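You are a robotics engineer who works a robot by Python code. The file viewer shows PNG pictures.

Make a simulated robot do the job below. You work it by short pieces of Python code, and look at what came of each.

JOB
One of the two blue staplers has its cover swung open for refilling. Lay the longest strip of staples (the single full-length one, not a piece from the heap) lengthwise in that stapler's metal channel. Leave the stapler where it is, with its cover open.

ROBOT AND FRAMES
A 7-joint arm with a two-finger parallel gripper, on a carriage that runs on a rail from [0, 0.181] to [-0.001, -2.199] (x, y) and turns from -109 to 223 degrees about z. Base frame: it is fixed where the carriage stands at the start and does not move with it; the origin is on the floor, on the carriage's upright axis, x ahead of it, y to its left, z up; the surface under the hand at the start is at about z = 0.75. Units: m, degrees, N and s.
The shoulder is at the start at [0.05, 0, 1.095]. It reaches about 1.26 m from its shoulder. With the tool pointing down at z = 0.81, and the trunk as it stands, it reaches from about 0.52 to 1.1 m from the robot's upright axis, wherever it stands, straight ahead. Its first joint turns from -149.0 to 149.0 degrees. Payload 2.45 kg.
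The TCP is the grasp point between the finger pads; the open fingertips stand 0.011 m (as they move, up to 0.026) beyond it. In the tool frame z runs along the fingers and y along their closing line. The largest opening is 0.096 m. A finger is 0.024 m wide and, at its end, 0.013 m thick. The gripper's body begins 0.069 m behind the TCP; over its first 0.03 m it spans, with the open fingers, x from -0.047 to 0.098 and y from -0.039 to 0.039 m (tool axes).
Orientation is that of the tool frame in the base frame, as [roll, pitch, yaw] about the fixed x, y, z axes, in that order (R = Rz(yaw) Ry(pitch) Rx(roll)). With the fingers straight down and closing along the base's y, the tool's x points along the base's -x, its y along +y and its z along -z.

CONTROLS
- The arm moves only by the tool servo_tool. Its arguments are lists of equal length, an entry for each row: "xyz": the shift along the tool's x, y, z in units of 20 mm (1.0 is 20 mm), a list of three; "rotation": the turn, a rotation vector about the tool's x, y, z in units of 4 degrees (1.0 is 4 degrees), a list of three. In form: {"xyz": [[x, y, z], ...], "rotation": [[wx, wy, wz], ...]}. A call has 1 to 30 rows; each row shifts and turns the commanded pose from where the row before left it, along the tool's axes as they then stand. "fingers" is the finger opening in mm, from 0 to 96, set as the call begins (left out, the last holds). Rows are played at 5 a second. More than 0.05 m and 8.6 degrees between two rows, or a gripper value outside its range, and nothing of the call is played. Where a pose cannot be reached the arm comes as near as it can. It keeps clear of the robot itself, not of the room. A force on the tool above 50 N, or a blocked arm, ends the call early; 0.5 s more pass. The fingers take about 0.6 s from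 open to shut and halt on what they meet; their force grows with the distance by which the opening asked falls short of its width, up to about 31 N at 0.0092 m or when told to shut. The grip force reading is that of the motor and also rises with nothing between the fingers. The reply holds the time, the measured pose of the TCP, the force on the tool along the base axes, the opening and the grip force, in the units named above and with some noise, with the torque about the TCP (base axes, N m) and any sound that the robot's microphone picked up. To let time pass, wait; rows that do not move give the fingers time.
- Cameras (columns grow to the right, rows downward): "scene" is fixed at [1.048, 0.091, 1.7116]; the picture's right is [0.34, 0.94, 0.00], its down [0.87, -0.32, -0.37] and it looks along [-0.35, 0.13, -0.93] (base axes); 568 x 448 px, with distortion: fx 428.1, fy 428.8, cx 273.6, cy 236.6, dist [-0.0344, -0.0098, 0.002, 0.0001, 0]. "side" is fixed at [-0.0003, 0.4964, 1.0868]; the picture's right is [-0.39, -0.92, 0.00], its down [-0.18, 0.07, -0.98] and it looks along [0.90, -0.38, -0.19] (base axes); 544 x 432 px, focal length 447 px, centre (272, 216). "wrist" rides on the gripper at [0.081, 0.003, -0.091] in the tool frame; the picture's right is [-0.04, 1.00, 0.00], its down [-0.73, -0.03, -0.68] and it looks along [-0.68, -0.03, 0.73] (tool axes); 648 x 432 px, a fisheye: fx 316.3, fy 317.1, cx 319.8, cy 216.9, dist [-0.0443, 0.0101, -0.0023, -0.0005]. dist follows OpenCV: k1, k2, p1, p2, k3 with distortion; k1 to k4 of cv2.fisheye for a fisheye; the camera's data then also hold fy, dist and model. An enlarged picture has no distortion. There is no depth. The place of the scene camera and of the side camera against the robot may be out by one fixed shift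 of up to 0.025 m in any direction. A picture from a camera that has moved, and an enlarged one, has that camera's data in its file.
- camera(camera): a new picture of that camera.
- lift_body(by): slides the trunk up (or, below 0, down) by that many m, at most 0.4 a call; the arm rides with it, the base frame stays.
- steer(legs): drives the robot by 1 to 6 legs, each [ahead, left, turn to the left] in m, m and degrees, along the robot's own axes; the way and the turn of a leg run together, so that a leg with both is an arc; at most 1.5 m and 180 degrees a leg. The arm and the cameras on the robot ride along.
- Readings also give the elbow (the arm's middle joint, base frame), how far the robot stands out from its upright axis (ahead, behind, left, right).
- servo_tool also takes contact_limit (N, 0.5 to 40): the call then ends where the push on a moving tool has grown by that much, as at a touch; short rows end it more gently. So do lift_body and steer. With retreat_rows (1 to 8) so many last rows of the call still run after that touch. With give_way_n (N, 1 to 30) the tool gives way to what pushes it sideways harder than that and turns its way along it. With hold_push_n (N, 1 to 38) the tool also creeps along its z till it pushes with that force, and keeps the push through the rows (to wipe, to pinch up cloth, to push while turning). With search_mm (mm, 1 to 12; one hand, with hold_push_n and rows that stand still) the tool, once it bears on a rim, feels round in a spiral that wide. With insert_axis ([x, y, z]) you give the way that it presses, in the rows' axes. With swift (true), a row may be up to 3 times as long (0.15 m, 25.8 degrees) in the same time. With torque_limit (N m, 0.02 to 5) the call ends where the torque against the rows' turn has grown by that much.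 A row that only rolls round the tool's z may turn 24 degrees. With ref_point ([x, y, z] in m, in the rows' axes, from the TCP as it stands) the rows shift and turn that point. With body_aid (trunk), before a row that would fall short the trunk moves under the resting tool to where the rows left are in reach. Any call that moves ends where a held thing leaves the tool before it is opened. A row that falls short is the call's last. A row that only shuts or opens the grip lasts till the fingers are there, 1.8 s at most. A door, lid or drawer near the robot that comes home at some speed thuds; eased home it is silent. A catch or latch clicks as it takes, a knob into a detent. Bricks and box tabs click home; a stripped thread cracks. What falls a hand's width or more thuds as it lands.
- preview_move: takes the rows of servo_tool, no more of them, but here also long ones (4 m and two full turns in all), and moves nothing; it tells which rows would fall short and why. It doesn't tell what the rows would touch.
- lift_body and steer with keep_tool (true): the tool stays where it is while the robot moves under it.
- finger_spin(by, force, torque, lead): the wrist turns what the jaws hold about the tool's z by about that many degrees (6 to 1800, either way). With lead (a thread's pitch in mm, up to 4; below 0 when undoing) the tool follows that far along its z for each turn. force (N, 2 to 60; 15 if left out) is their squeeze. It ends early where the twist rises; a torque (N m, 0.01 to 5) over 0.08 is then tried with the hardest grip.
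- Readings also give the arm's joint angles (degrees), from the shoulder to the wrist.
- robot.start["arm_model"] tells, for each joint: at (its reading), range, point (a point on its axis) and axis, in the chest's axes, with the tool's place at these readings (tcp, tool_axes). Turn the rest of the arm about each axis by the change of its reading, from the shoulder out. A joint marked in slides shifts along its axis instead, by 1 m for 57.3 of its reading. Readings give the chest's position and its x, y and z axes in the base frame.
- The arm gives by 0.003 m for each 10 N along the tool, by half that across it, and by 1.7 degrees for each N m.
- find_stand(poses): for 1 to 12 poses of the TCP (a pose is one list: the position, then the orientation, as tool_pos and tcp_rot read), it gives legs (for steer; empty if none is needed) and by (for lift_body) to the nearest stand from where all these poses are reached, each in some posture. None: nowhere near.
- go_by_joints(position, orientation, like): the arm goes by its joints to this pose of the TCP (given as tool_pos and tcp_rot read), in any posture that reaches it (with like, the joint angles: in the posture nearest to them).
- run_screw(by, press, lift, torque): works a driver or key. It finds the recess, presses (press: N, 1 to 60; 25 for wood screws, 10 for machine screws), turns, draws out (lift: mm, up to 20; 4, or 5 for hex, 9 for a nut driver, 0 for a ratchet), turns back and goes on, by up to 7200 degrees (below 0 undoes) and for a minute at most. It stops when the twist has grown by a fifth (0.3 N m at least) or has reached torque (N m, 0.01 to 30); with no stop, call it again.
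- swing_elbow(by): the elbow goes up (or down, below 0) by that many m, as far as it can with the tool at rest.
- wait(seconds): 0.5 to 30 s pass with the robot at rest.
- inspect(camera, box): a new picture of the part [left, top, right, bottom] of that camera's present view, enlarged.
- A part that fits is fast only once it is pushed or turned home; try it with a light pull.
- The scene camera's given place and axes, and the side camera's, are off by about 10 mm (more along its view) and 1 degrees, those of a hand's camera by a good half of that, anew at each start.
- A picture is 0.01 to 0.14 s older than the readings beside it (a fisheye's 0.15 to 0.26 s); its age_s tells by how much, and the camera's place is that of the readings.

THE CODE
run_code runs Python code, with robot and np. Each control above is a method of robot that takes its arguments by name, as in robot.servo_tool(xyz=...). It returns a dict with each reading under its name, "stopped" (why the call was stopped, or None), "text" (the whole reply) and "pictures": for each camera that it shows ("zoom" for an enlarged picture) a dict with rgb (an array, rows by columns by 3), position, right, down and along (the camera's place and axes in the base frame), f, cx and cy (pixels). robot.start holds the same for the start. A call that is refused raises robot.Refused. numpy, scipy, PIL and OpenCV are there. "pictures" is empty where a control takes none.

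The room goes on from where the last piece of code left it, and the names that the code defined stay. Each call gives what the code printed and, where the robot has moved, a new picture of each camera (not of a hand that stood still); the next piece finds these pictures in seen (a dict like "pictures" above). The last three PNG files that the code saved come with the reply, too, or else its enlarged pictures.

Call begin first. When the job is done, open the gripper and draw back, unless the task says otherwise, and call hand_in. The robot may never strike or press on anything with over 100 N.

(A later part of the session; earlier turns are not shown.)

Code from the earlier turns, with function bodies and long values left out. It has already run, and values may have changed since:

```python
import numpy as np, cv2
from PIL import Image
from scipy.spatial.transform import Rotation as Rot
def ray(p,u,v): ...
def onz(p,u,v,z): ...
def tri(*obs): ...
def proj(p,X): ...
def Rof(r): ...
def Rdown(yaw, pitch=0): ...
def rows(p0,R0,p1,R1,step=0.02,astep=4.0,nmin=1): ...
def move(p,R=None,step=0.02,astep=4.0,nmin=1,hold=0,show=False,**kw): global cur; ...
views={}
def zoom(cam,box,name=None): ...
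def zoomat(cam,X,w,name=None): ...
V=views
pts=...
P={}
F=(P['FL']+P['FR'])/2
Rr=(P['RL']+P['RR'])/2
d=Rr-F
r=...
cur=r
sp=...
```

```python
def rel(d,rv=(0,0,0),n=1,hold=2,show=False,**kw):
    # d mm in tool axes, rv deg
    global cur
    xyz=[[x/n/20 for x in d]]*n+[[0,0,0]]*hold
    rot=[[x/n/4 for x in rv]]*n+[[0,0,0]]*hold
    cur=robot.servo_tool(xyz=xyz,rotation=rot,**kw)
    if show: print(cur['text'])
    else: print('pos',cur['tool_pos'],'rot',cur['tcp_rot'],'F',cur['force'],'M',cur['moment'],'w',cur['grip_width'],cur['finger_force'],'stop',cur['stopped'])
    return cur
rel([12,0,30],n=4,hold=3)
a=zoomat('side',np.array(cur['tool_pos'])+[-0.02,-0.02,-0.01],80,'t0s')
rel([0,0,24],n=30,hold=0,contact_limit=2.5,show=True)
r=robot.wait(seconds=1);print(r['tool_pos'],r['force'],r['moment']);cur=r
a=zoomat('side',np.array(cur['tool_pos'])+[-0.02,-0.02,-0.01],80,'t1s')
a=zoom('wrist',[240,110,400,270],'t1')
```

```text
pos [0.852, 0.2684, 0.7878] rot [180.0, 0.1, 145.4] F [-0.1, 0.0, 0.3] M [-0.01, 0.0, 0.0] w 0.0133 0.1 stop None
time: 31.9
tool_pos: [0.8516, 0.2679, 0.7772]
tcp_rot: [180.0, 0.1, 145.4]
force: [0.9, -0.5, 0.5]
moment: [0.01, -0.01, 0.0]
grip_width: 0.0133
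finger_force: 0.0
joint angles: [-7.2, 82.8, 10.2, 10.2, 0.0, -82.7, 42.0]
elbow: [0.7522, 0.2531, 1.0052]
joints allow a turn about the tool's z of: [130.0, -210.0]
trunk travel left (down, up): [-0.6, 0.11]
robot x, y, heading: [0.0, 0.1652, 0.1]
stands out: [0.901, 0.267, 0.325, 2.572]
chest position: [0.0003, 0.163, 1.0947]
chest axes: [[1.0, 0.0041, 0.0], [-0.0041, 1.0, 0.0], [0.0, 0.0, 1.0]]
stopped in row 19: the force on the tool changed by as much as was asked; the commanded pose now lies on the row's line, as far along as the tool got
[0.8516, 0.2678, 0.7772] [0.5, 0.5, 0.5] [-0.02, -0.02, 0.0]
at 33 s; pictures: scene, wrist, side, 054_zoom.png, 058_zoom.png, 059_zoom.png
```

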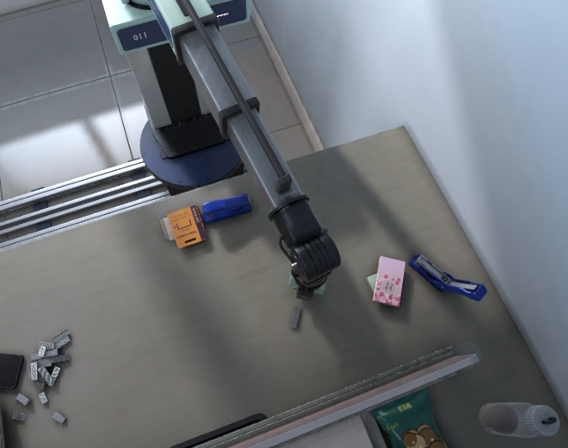

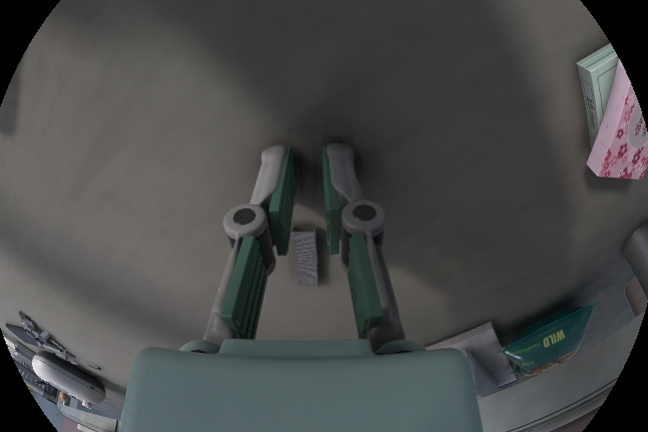

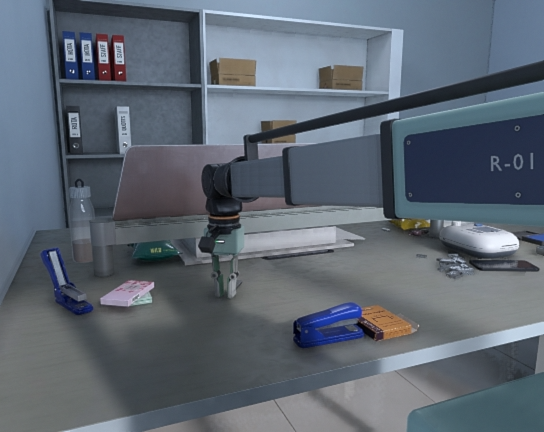

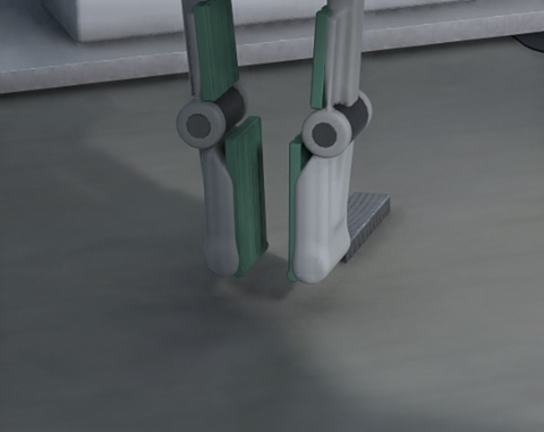

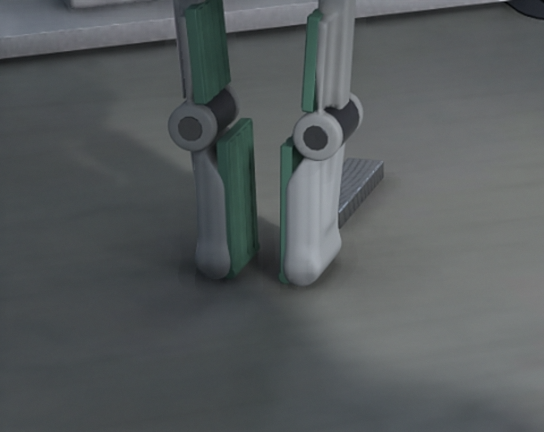

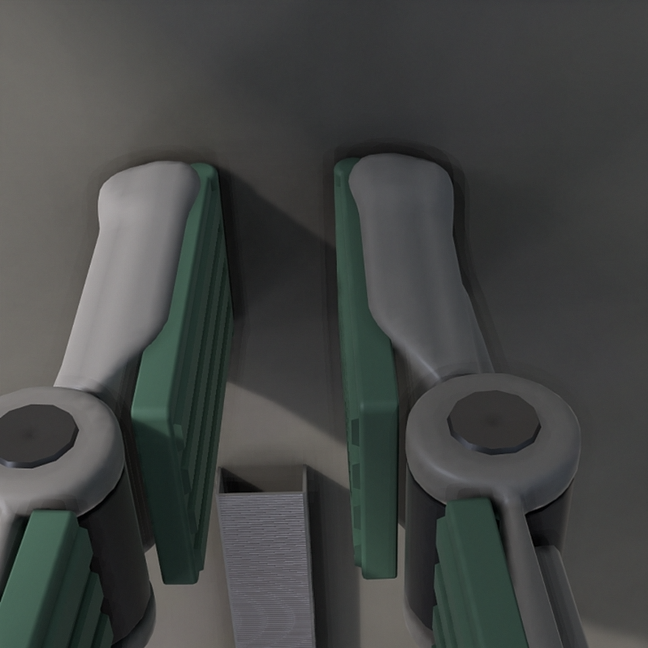

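```python
for i in range(3):
    rel([0,0,0.5],hold=5)
    if cur['force'][2]>4: break
for i in range(4):
    rel([0,0,-0.5],hold=5)
```

```text
pos [0.8514, 0.2674, 0.7772] rot [180.0, 0.1, 145.4] F [0.1, 0.7, 2.7] M [0.01, 0.01, -0.02] w 0.0133 0.0 stop None
pos [0.8514, 0.2674, 0.7772] rot [180.0, 0.1, 145.4] F [0.0, -0.4, 2.9] M [0.04, -0.03, 0.0] w 0.0133 0.1 stop None
pos [0.8514, 0.2674, 0.7772] rot [180.0, 0.1, 145.4] F [0.7, 0.4, 2.1] M [0.02, 0.01, 0.03] w 0.0133 0.0 stop None
pos [0.8514, 0.2674, 0.7772] rot [180.0, 0.1, 145.4] F [0.8, 0.2, 2.1] M [0.03, 0.01, -0.02] w 0.0133 0.1 stop None
pos [0.8514, 0.2672, 0.7758] rot [180.0, 0.1, 145.4] F [0.5, -0.2, -0.1] M [0.0, -0.01, -0.02] w 0.0133 0.0 stop None
pos [0.8513, 0.2672, 0.7757] rot [180.0, 0.1, 145.4] F [-0.2, 0.6, -0.2] M [-0.01, -0.02, -0.01] w 0.0133 0.1 stop None
pos [0.8516, 0.2678, 0.7761] rot [180.0, 0.1, 145.4] F [0.6, 0.1, 0.6] M [0.0, -0.01, 0.02] w 0.0133 0.0 stop None
at 43 s; pictures: scene, wrist, side
```

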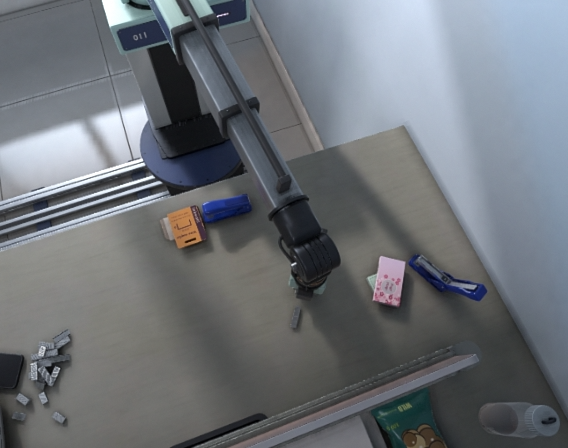

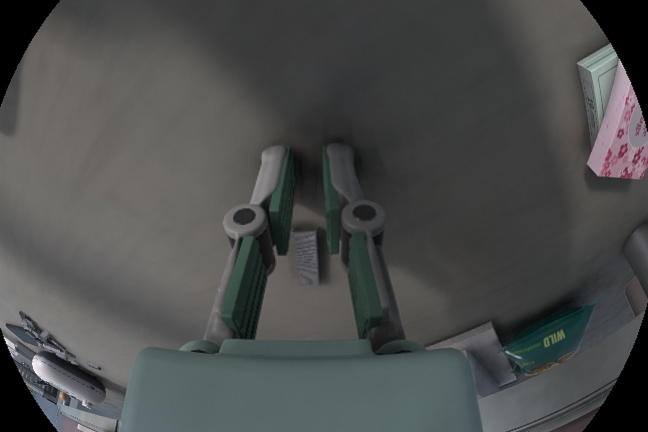

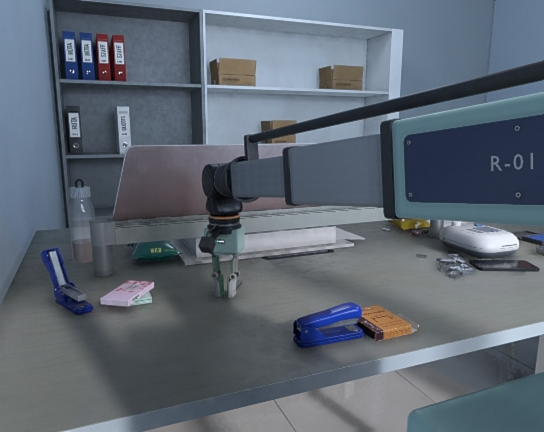

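```python
Cs=[];Rs=[]
for n in ['s0','c0','c1','c2','c3','c4','s1','s2','t1']:
    z=V[n];p,R=z['tool']
    Cs.append(R.T@(z['position']-p));Rs.append(R.T@np.array([z['right'],z['down'],z['along']]).T)
C0=np.mean(Cs,0);Rc0=Rot.from_matrix(Rs).mean().as_matrix()
print(C0,np.std(Cs,0));print(Rc0)
def tcam(z,C=None,Rc=None):
    C=C0 if C is None else C;Rc=Rc0 if Rc is None else Rc
    q=dict(z);q['position']=C;q['right'],q['down'],q['along']=Rc.T;return q
q=tcam(V['t1'])
for nm,u,v in [('Lpad near',218,168),('Rpad near',335,162),('Lpad far',233,315),('legL',220,465),('legR',305,464)]:
    print(nm,onz(q,u,v,0.0255)*1000)
rel([0,0,-12],n=2,hold=3)
a=zoom('wrist',[255,130,363,238],'g13')
rel([0,0,0],hold=4,fingers=24)
a=zoom('wrist',[255,130,363,238],'g24')
```

```text
[ 0.0802  0.0021 -0.0902] [0.0007 0.0006 0.0008]
[[-0.0402 -0.7344 -0.6775]
 [ 0.9992 -0.0298 -0.0271]
 [-0.0003 -0.6781  0.735 ]]
Lpad near [ 13.8657 -11.9848  25.5   ]
Rpad near [14.0844  0.8037 25.5   ]
Lpad far [ -6.1069 -12.1716  25.5   ]
legL [-31.1165 -16.2196  25.5   ]
legR [-31.3937  -4.7608  25.5   ]
pos [0.8519, 0.2685, 0.7883] rot [180.0, 0.1, 145.4] F [0.5, 0.4, -0.4] M [-0.03, 0.02, 0.0] w 0.0133 0.0 stop None
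pos [0.8519, 0.2685, 0.7883] rot [180.0, 0.1, 145.4] F [0.5, -0.6, -0.2] M [0.01, 0.0, -0.02] w 0.0245 0.1 stop None
at 45 s; pictures: scene, wrist, side, 070_zoom.png, 072_zoom.png
```

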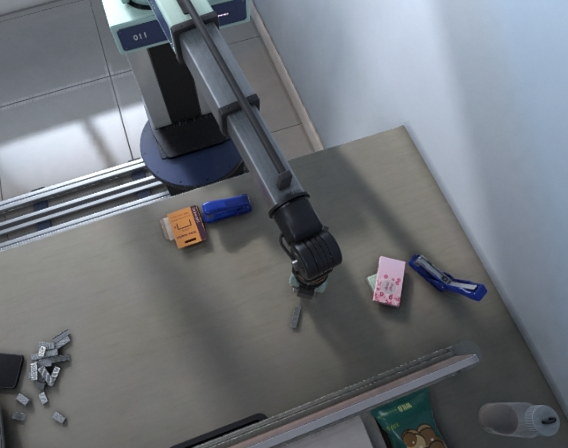

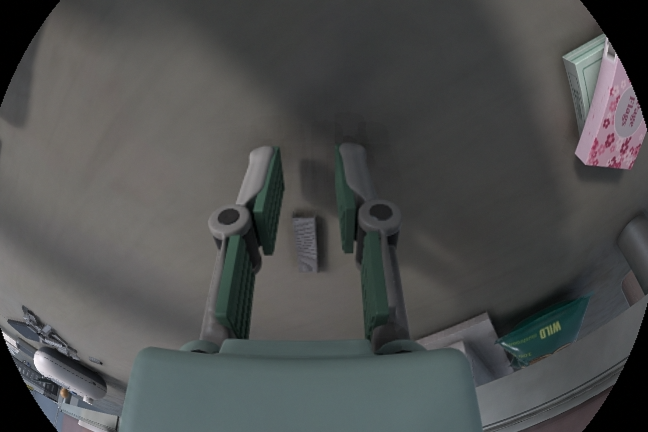

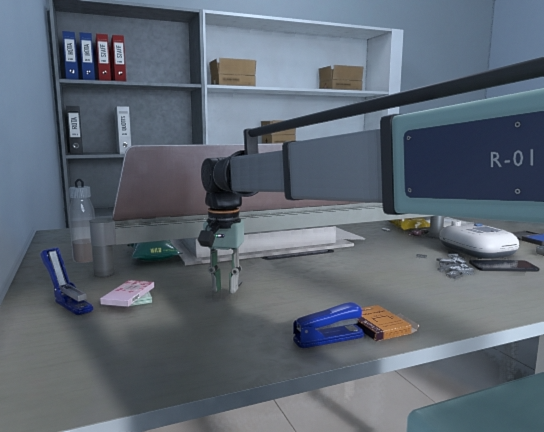

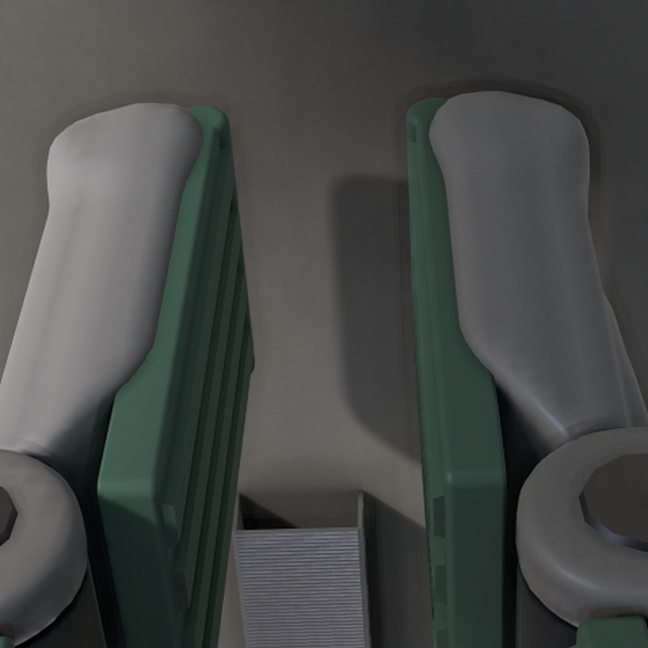

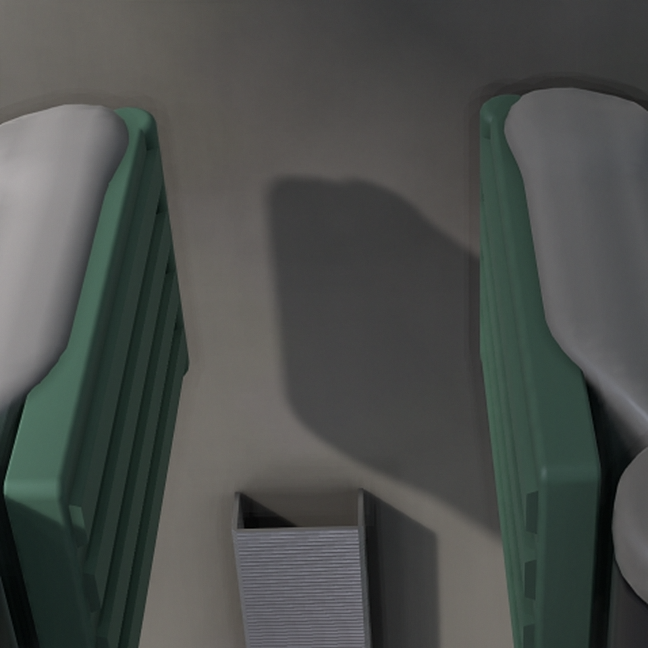

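```python
from scipy.optimize import least_squares
obs={k:list(v) for k,v in pts.items()}
for k,uv in dict(FL=(294,273),FR=(371,240),PL=(452,491),PR=(498,472),FbL=(297,244),FbR=(367,212)).items(): obs[k].append(('c4',)+uv)
obs['sNL']=[('s0',441,239),('s1',305,154),('s2',309,159),('t1',218,492),('g24',233,529)]
obs['sNR']=[('s0',507,253),('s1',388,153),('s2',395,157),('t1',307,491),('g24',365,526)]
obs['sFL']=[('s0',378,461),('s1',317,424),('s2',331,405)]
obs['sFR']=[('s0',440,472),('s1',388,423),('s2',405,403)]
obs['lL']=[('s0',441,225),('s1',306,139),('s2',310,140),('t1',220,465),('g24',237,492)]
obs['lR']=[('s0',505,238),('s1',386,137),('s2',391,138),('t1',305,464),('g24',362,489)]
def bundle(obs,extra=None):
    vn=sorted({o[0] for l in obs.values() for o in l});pn=list(obs)
    X0=np.array([tri(*[(V[n],u,v) for n,u,v in obs[k]])[0] for k in pn])
    def unpack(x):
        C=C0+x[:3]/1000;Rc=Rot.from_rotvec(np.radians(x[3:6])).as_matrix()@Rc0
        dv=x[6:6+6*len(vn)].reshape(-1,6);X=X0+x[6+6*len(vn):].reshape(-1,3)/1000
        return C,Rc,dv,dict(zip(pn,X))
    def cam(n,C,Rc,dv):
        z=V[n];Rw=np.array([z['right'],z['down'],z['along']]).T
        Rt=Rot.from_matrix(Rw@Rc0.T).as_matrix();pt=z['tool'][0]
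        d=dv[vn.index(n)];Rt=Rot.from_rotvec(np.radians(d[3:])).as_matrix()@Rt;pt=pt+d[:3]/1000
        q=dict(z);q['position']=pt+Rt@C;q['right'],q['down'],q['along']=(Rt@Rc).T;return q
    def res(x):
        C,Rc,dv,X=unpack(x);cams={n:cam(n,C,Rc,dv) for n in vn}
        r=[x[:3]/5,x[3:6]/0.6,(dv[:,:3]/0.8).ravel(),(dv[:,3:]/0.15).ravel()]
        for k in pn:
            for n,u,v in obs[k]: r.append((proj(cams[n],X[k])-[u,v])/1.0)
        q=tcam(V['g24'],C,Rc)
        a=onz(q,156,116,0.0245);b=onz(q,481,106,0.0245);c=onz(q,189,368,0.025)
        r.append(np.array([(a[1]+b[1])/2*1000/0.2,(a[0]+c[0])/2*1000/1.5,(a[0]-b[0])*1000/0.5,(a[1]-c[1])*1000/0.3]))
        r.append(np.array([(X['lL'][2]-0.7510)*1000/0.7,(X['lR'][2]-0.7510)*1000/0.7,(X['sNL'][2]-X['sFL'][2])*1000/0.1,(X['sNR'][2]-X['sFR'][2])*1000/0.1,(X['sNL'][2]-X['sNR'][2])*1000/0.1,
          (np.linalg.norm(X['sNL']-X['sNR'])*1000-12.8)/0.2,(X['FL'][2]-X['FR'][2])*1000/0.1]))
        return np.concatenate(r)
    s=least_squares(res,np.zeros(6+6*len(vn)+3*len(pn)),loss='soft_l1',f_scale=2)
    C,Rc,dv,X=unpack(s.x)
    print('cam',s.x[:6],'cost',s.cost,len(s.fun));print(s.fun[-11:])
    for n,d in zip(vn,dv):print(n,d.round(2))
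    return C,Rc,X
C1,Rc1,X=bundle(obs)
for k in X:print(k,X[k])
print('len',np.linalg.norm(X['sNL']-X['sFL']),'w',np.linalg.norm(X['FL']-X['FR']))
sc=np.mean([X[k] for k in ['sNL','sNR','sFL','sFR']],0);d=X['sFL']+X['sFR']-X['sNL']-X['sNR'];print(sc,np.degrees(np.arctan2(d[1],d[0])))
F=(X['FL']+X['FR'])/2;d=(X['RL']+X['RR'])/2-F;print(F,d,np.degrees(np.arctan2(d[1],d[0])),np.linalg.norm((X['PL']+X['PR'])/2-F))
q=tcam(V['g24'],C1,Rc1);print(onz(q,156,116,0.0245),onz(q,481,106,0.0245),onz(q,189,368,0.025))
```

```text
cam [ 1.7513  4.5417 -7.2422 -0.4148  0.0288 -0.539 ] cost 29.858876854154527 183
[ 0.0669 -0.0843  0.0286  0.4101 -0.1835  0.0071  0.0178 -0.0325  0.022
 -0.7179  0.0123]
c1 [-0.23  0.39 -0.26 -0.    0.02  0.01]
c2 [ 1.39 -0.41 -0.29 -0.07  0.03 -0.03]
c3 [-0.76 -0.16  0.4   0.09 -0.01 -0.01]
c4 [-0.13  0.18  0.15 -0.   -0.02  0.04]
g24 [ 0.11 -0.52 -0.35 -0.   -0.01 -0.01]
s0 [-0.4  -0.06 -0.1   0.    0.06 -0.09]
s1 [ 1.04  0.6  -0.13  0.05 -0.02  0.03]
s2 [-0.96 -0.17  0.63 -0.02 -0.01  0.05]
t1 [ 0.23  0.17  0.14 -0.01 -0.    0.02]
FL [0.879  0.5352 0.783 ]
FR [0.8721 0.55   0.783 ]
RL [0.9563 0.5723 0.7842]
RR [0.9513 0.5864 0.7827]
PL [0.9374 0.5651 0.7811]
PR [0.9322 0.5757 0.7812]
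FbL [0.8787 0.5352 0.773 ]
FbR [0.8714 0.5495 0.7743]
sNL [0.8764 0.2376 0.7563]
sNR [0.8837 0.248  0.7563]
sFL [0.9177 0.2091 0.7563]
sFR [0.9249 0.2195 0.7563]
lL [0.8766 0.2376 0.7509]
lR [0.8835 0.2477 0.751 ]
len 0.050173426286390176 w 0.016309802682458248
[0.9007 0.2285 0.7563] -34.666388733692614
[0.8756 0.5426 0.783 ] [0.0782 0.0367 0.0004] 25.158814349326818 0.06545431423554753
[ 0.0121 -0.0122  0.0245] [0.012  0.0123 0.0245] [-0.0123 -0.0124  0.025 ]
at 45 s; pictures: none, as the robot has not moved
```

```python
def tq(z): return tcam(z,C1,Rc1)
def mark(z,pts3,name,color=(255,0,0),lines=()):
    im=z['rgb'].copy();q=tq(z)
    for p in pts3:
        u,v=proj(q,np.array(p)/1000);cv2.circle(im,(int(round(u)),int(round(v))),2,color,-1)
    Image.fromarray(im).save(name)
R=Rof(cur);d=R.T@(np.array([0.9007,0.2285,0.790])-cur['tool_pos'])*1000;print(d)
rel(d,n=5,hold=4)
a=zoom('wrist',[240,95,380,235],'p0')
```

```text
[-62.8857  -5.2147  -1.5902]
pos [0.9006, 0.2297, 0.7902] rot [180.0, 0.1, 145.4] F [0.2, 0.2, 0.5] M [-0.03, 0.01, 0.05] w 0.0245 0.0 stop None
at 47 s; pictures: scene, wrist, side, 075_zoom.png
```

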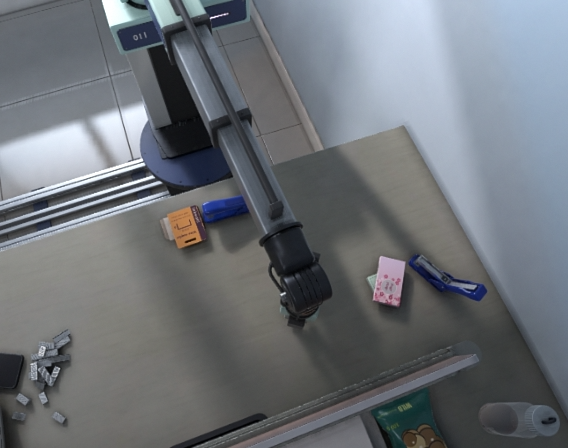

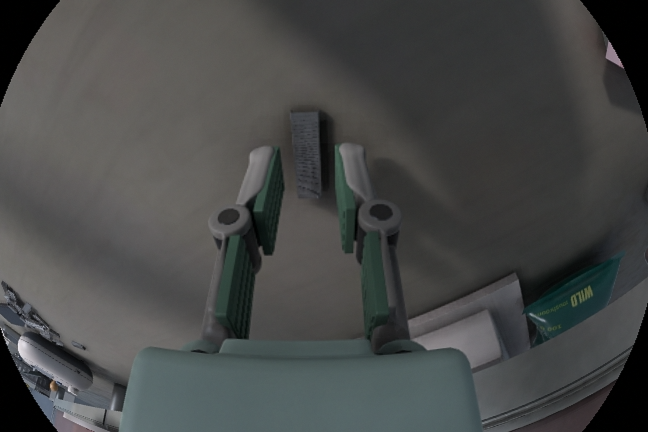

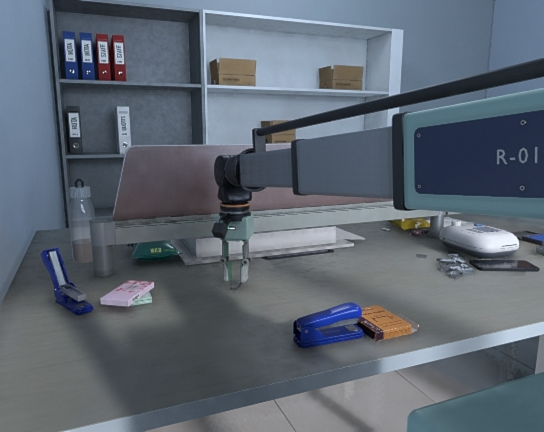

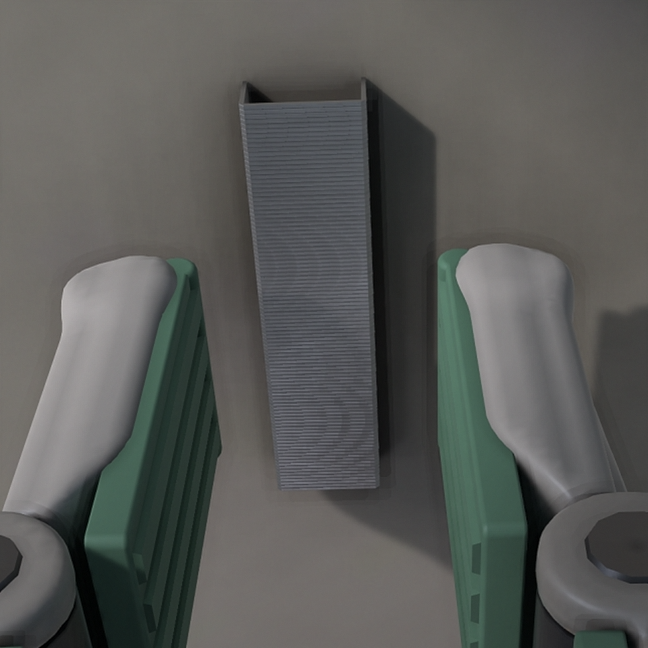

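```python
def stripfit(z,c,L=50.17):
    q=tq(z)
    def f(h):
        return [onz(q,u,v,h/1000)*1000 for u,v in c]
    def ln(h):
        p=f(h);return np.linalg.norm(p[0]+p[1]-p[2]-p[3])/2
    h=least_squares(lambda h:[ln(h[0])-L],[30.]).x[0]
    p=f(h);d=p[0]+p[1]-p[2]-p[3]
    print('centre',np.mean(p,0),'yaw',np.degrees(np.arctan2(d[1],d[0])),'w',np.linalg.norm(p[0]-p[1]),np.linalg.norm(p[2]-p[3]))
    return p
stripfit(V['p0'],[(240,104),(366,99),(280,489),(379,487)])
```

```text
centre [-0.6004 -0.9452 34.2952] yaw -0.08293809196288784 w 12.689320184566988 12.447427214497583
at 47 s; pictures: none, as the robot has not moved
```

```python
rel([-0.6,-0.9,11.0],n=8,hold=4,fingers=19,contact_limit=3)
a=zoom('wrist',[240,105,380,245],'p1')
b=zoomat('side',np.array(cur['tool_pos'])+[-0.02,-0.02,-0.02],60,'p1s')
```

```text
pos [0.901, 0.2261, 0.78] rot [180.0, 0.1, 145.4] F [0.6, 0.3, -0.6] M [0.01, -0.01, 0.01] w 0.0191 0.1 stop None
at 50 s; pictures: scene, wrist, side, 078_zoom.png, 080_zoom.png
```

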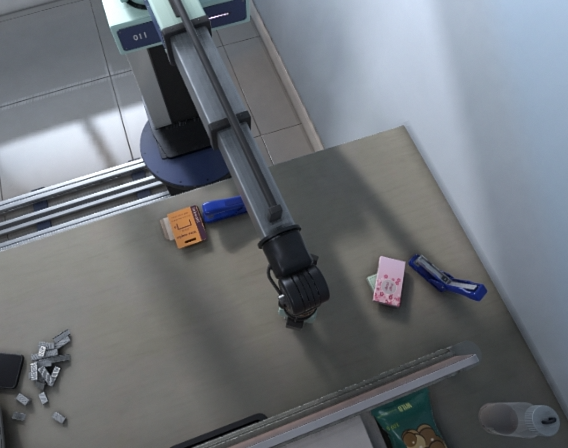

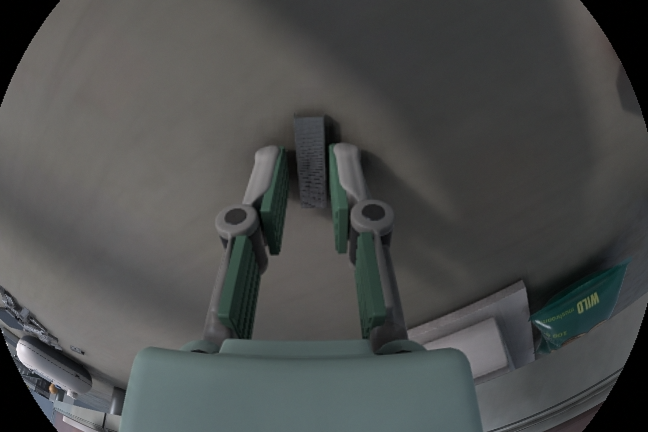

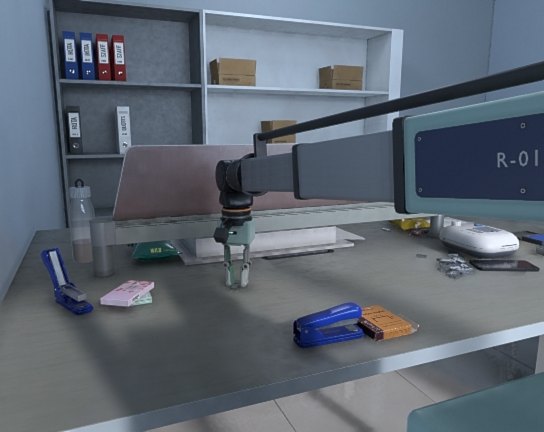

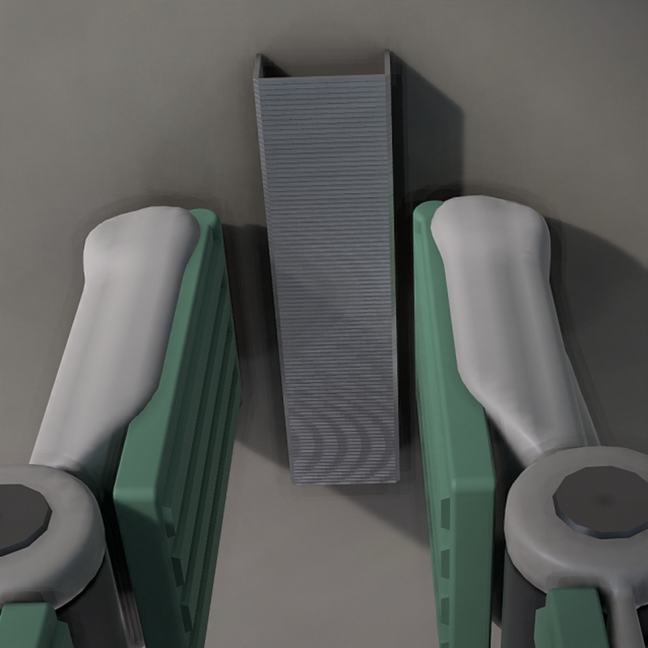

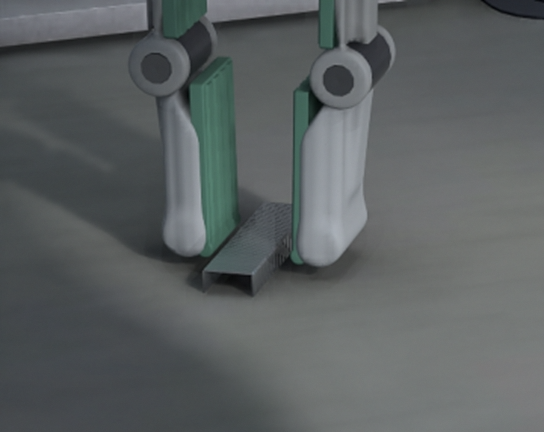

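```python
stripfit(V['p1'],[(253,79),(391,74),(291,484),(400,482)])
print(cur['text'])
```

```text
centre [ 1.4068  1.2951 24.0252] yaw -0.006549019248477021 w 12.856677427587163 12.860993271698842
time: 49.8
tool_pos: [0.901, 0.2261, 0.78]
tcp_rot: [180.0, 0.1, 145.4]
force: [0.6, 0.3, -0.6]
mean force: [-0.07, -0.03, -0.17]
moment: [0.01, -0.01, 0.01]
grip_width: 0.0191
finger_force: 0.1
joint angles: [-4.0, 83.4, 11.4, 11.4, 0.0, -83.3, 38.8]
elbow: [0.8006, 0.2187, 1.0091]
joints allow a turn about the tool's z of: [130.0, -210.0]
trunk travel left (down, up): [-0.6, 0.11]
robot x, y, heading: [0.0, 0.1652, 0.1]
stands out: [0.95, 0.267, 0.325, 2.572]
chest position: [0.0003, 0.163, 1.0948]
chest axes: [[1.0, 0.0041, 0.0], [-0.0041, 1.0, 0.0], [0.0, 0.0, 1.0]]
at 50 s; pictures: none, as the robot has not moved
```

```python
rel([0.5,0.5,1.1],n=2,hold=4)
a=zoom('wrist',[240,105,380,245],'p2')
b=zoomat('side',np.array(cur['tool_pos'])+[-0.02,-0.02,-0.02],60,'p2s')
```

```text
pos [0.902, 0.2267, 0.778] rot [180.0, 0.1, 145.4] F [0.1, 0.7, -0.3] M [-0.03, -0.01, 0.03] w 0.0191 0.0 stop None
at 51 s; pictures: scene, wrist, side, 083_zoom.png, 085_zoom.png
```

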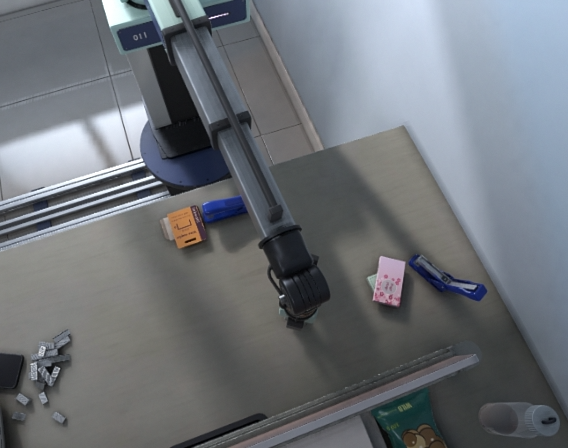

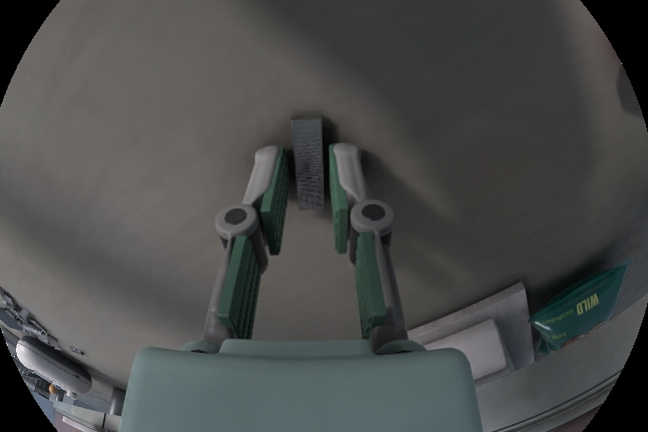

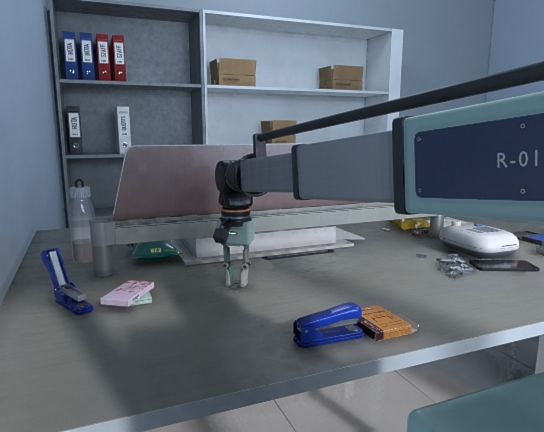

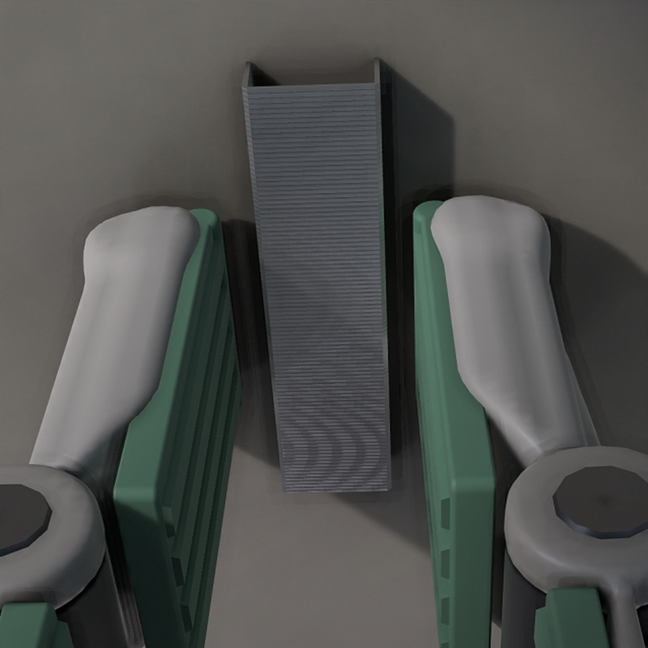

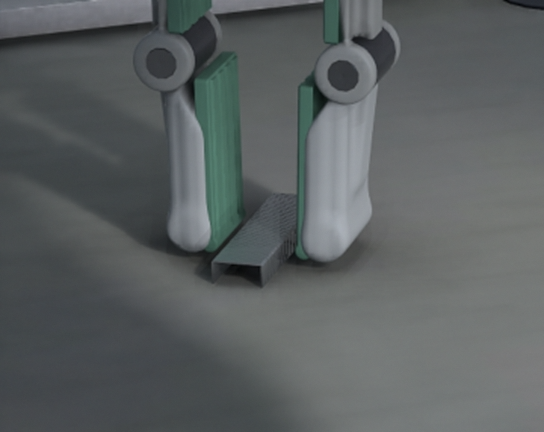

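```python
stripfit(V['p2'],[(242,87),(381,82),(282,492),(390,490)])
def big(z,box,s,name,gain=1.6):
    l,t,r_,b=box
    im=cv2.resize(z['rgb'][t:b,l:r_],None,fx=s,fy=s,interpolation=cv2.INTER_CUBIC)
    Image.fromarray(np.clip(im.astype(float)*gain,0,255).astype(np.uint8)).save(name)
big(V['p2s'],(160,170,380,310),4,'a.png')
# legs
q=tq(V['p2'])
for h in [26,27,28,29]:
    print(h,onz(q,248,62,h/1000)*1000,onz(q,377,58,h/1000)*1000)
```

```text
centre [ 1.1785  0.2531 22.9046] yaw 0.17098240204195825 w 12.884685271462006 12.692039766323964
26 [27.2486 -5.6471 26.    ] [27.2236  6.4594 26.    ]
27 [26.8055 -5.7469 27.    ] [26.7802  6.4578 27.    ]
28 [26.3623 -5.8467 28.    ] [26.3368  6.4561 28.    ]
29 [25.9191 -5.9465 29.    ] [25.8935  6.4544 29.    ]
at 51 s; pictures: a.png
```

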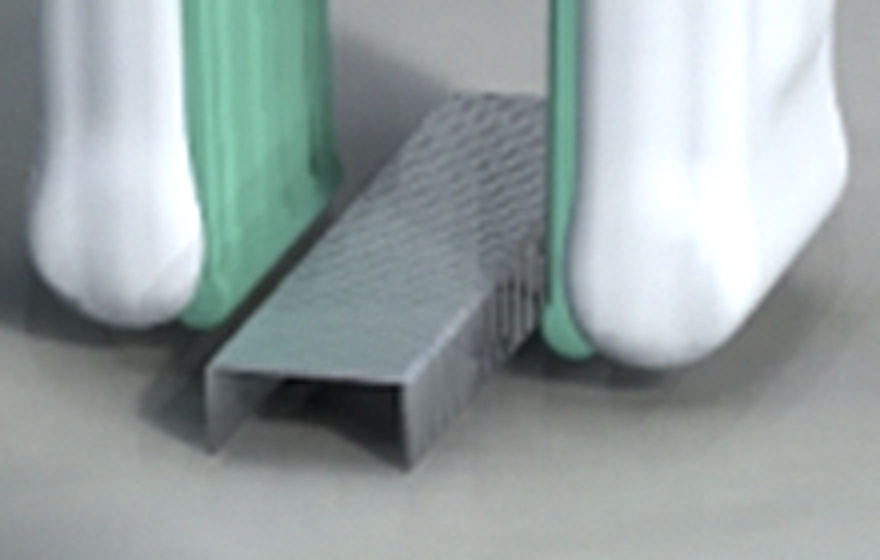

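```python
rel([0,0,0],hold=4,fingers=14.5)
rel([0,0,0],hold=5,fingers=9.5)
a=zoom('wrist',[240,105,380,245],'p3')
b=zoomat('side',np.array(cur['tool_pos'])+[-0.02,-0.02,-0.02],60,'p3s')
```

```text
pos [0.9019, 0.2267, 0.778] rot [180.0, 0.1, 145.4] F [0.1, 0.5, 0.3] M [-0.01, -0.06, -0.03] w 0.0146 0.1 stop None
pos [0.9019, 0.2267, 0.778] rot [180.0, 0.1, 145.4] F [0.4, 0.3, 0.8] M [-0.03, 0.02, 0.04] w 0.013 11.6 stop None
at 54 s; pictures: scene, wrist, side, 089_zoom.png, 091_zoom.png
```

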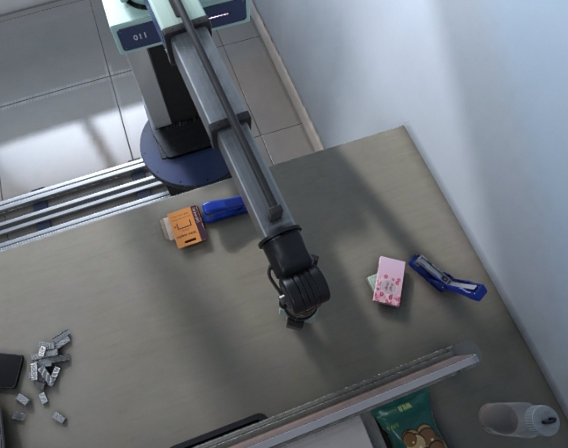

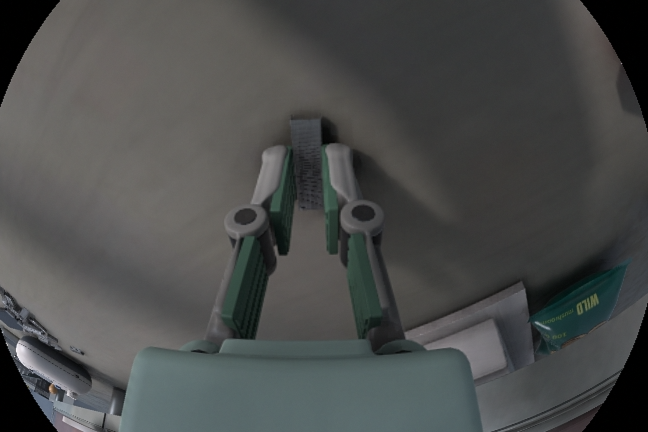

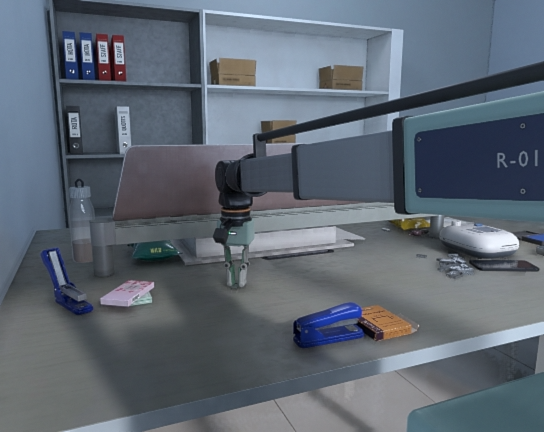

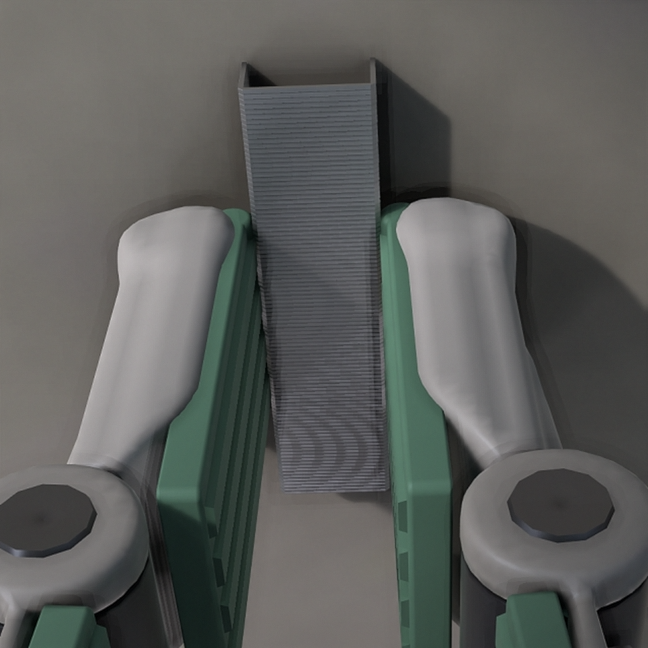

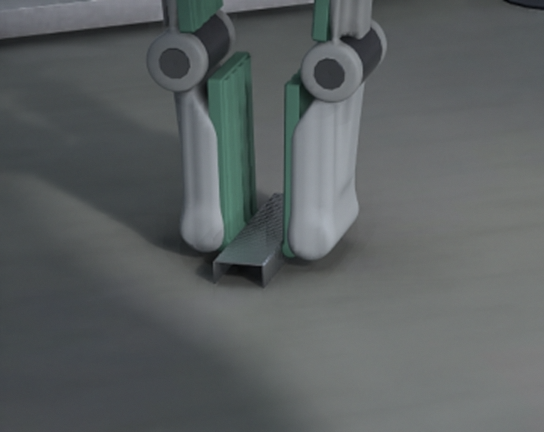

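```python
rel([0,0,-15],n=6,hold=4)
a=zoom('wrist',[240,105,380,245],'p4')
b=zoomat('side',np.array(cur['tool_pos'])+[-0.02,-0.02,-0.02],60,'p4s')
```

```text
pos [0.9013, 0.228, 0.7916] rot [180.0, 0.1, 145.4] F [1.2, 0.6, 0.7] M [0.01, 0.01, 0.01] w 0.013 11.7 stop None
at 56 s; pictures: scene, wrist, side, 094_zoom.png, 096_zoom.png
```

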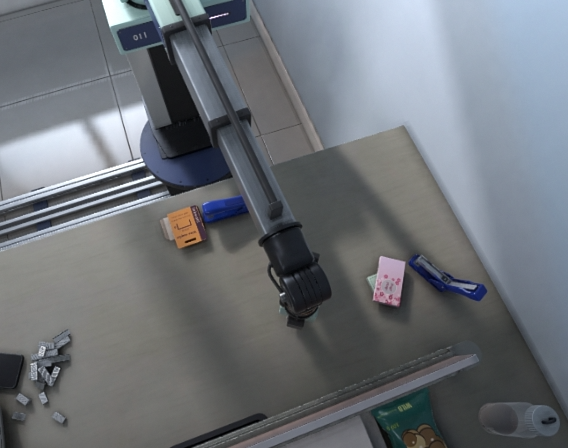

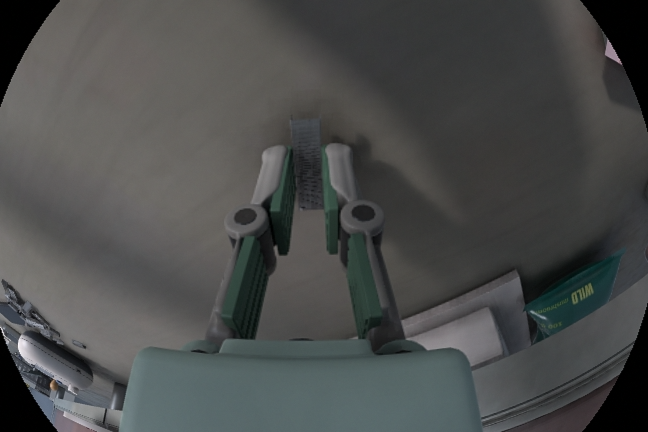

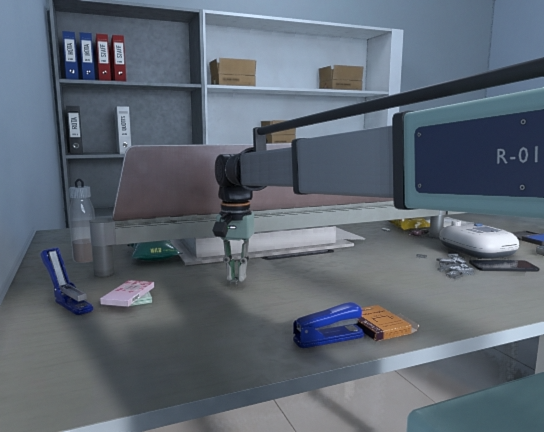

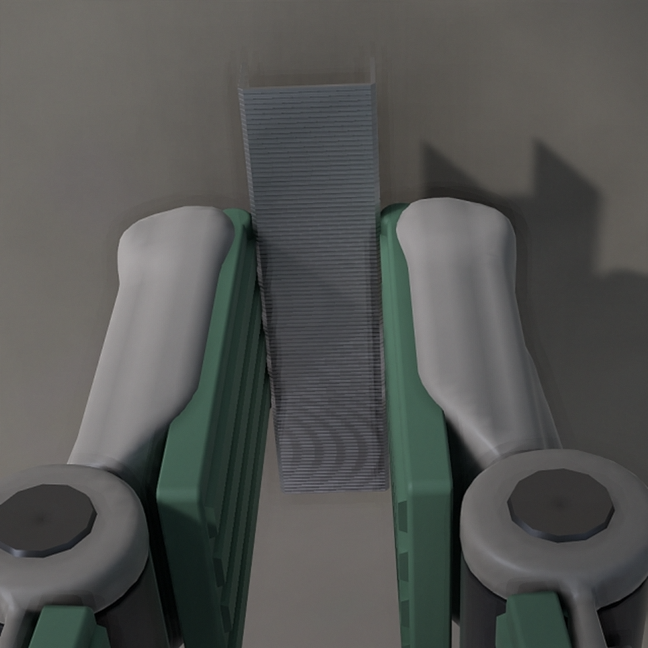

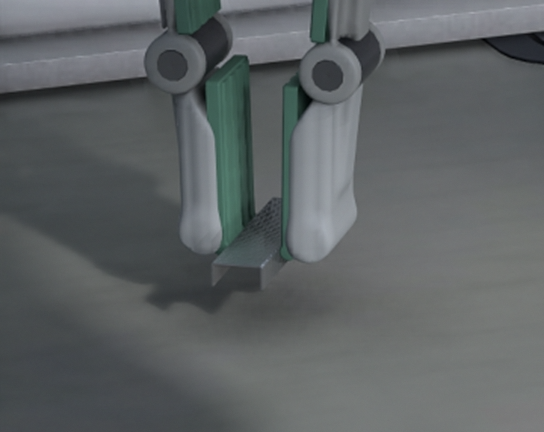

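```python
ps=stripfit(V['p4'],[(238,88),(377,83),(280,492),(388,490)])
hd=25.1;u_=np.array([np.cos(np.radians(hd)),np.sin(np.radians(hd)),0])
move([0.895,0.235,0.86],Rdown(-34.6),step=0.01)
T=F+u_*0.025;T[2]=0.86
move(T,Rdown(hd),step=0.012,astep=2.5,hold=3)
T=F+u_*0.0345;T[2]=0.835
move(T,Rdown(hd),step=0.005,hold=4)
a=zoom('wrist',[235,85,395,245],'q0')
b=zoomat('side',np.array(cur['tool_pos'])+[-0.02,-0.02,-0.03],90,'q0s')
```

```text
centre [ 0.99   -0.0648 23.129 ] yaw 0.009670498643906697 w 12.915834341802777 12.715654280771423
pos [0.8952, 0.2336, 0.8626] rot [180.0, 0.1, 145.4] F [0.8, 0.1, -0.1] w 0.013 12.0 stop None
pos [0.8981, 0.5535, 0.8602] rot [180.0, 0.1, -155.0] F [-0.2, -0.5, -0.1] w 0.013 12.1 stop None
pos [0.9072, 0.5579, 0.833] rot [-179.9, 0.0, -155.1] F [0.3, -0.4, -0.2] w 0.013 11.3 stop None
at 66 s; pictures: scene, wrist, side, 101_zoom.png, 103_zoom.png
```

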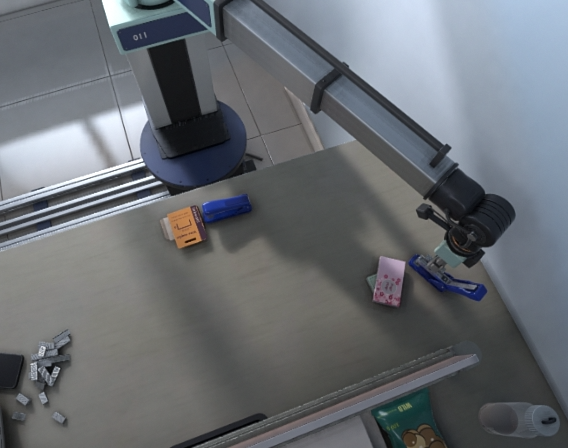

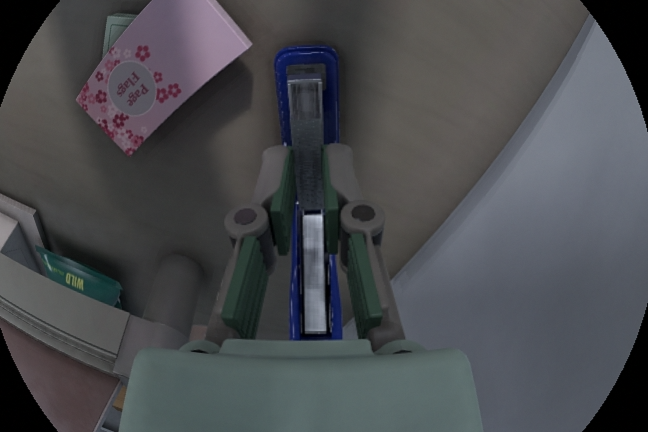

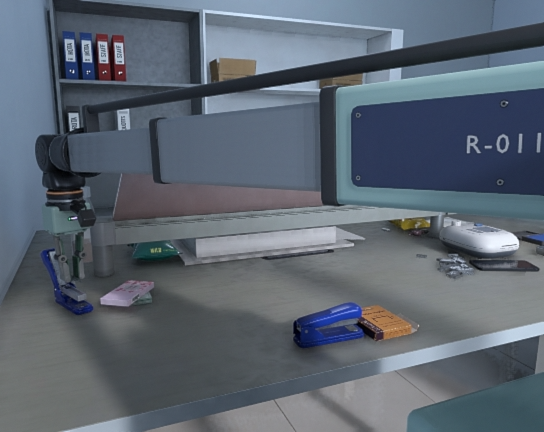

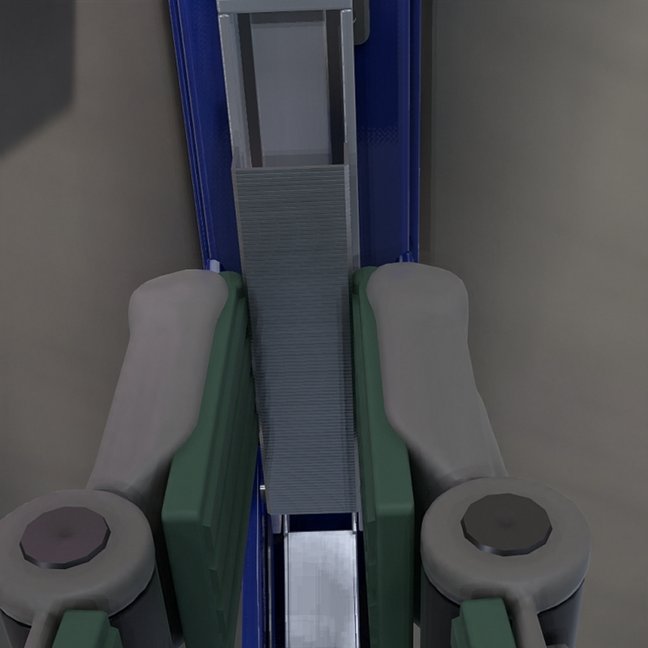

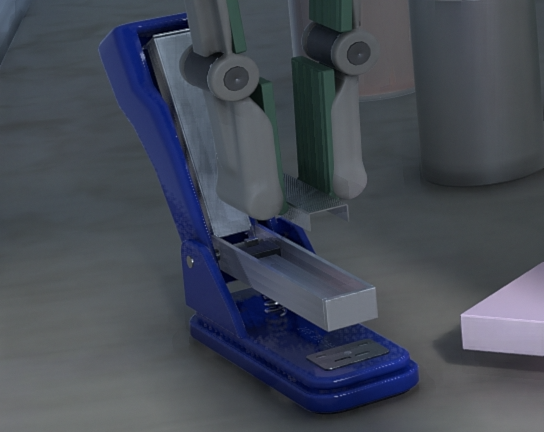

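```python
a=zoom('wrist',[252,65,360,173],'q1')
b=zoom('wrist',[258,150,366,258],'q1b')
```

```text
at 66 s; pictures: 105_zoom.png, 106_zoom.png
```

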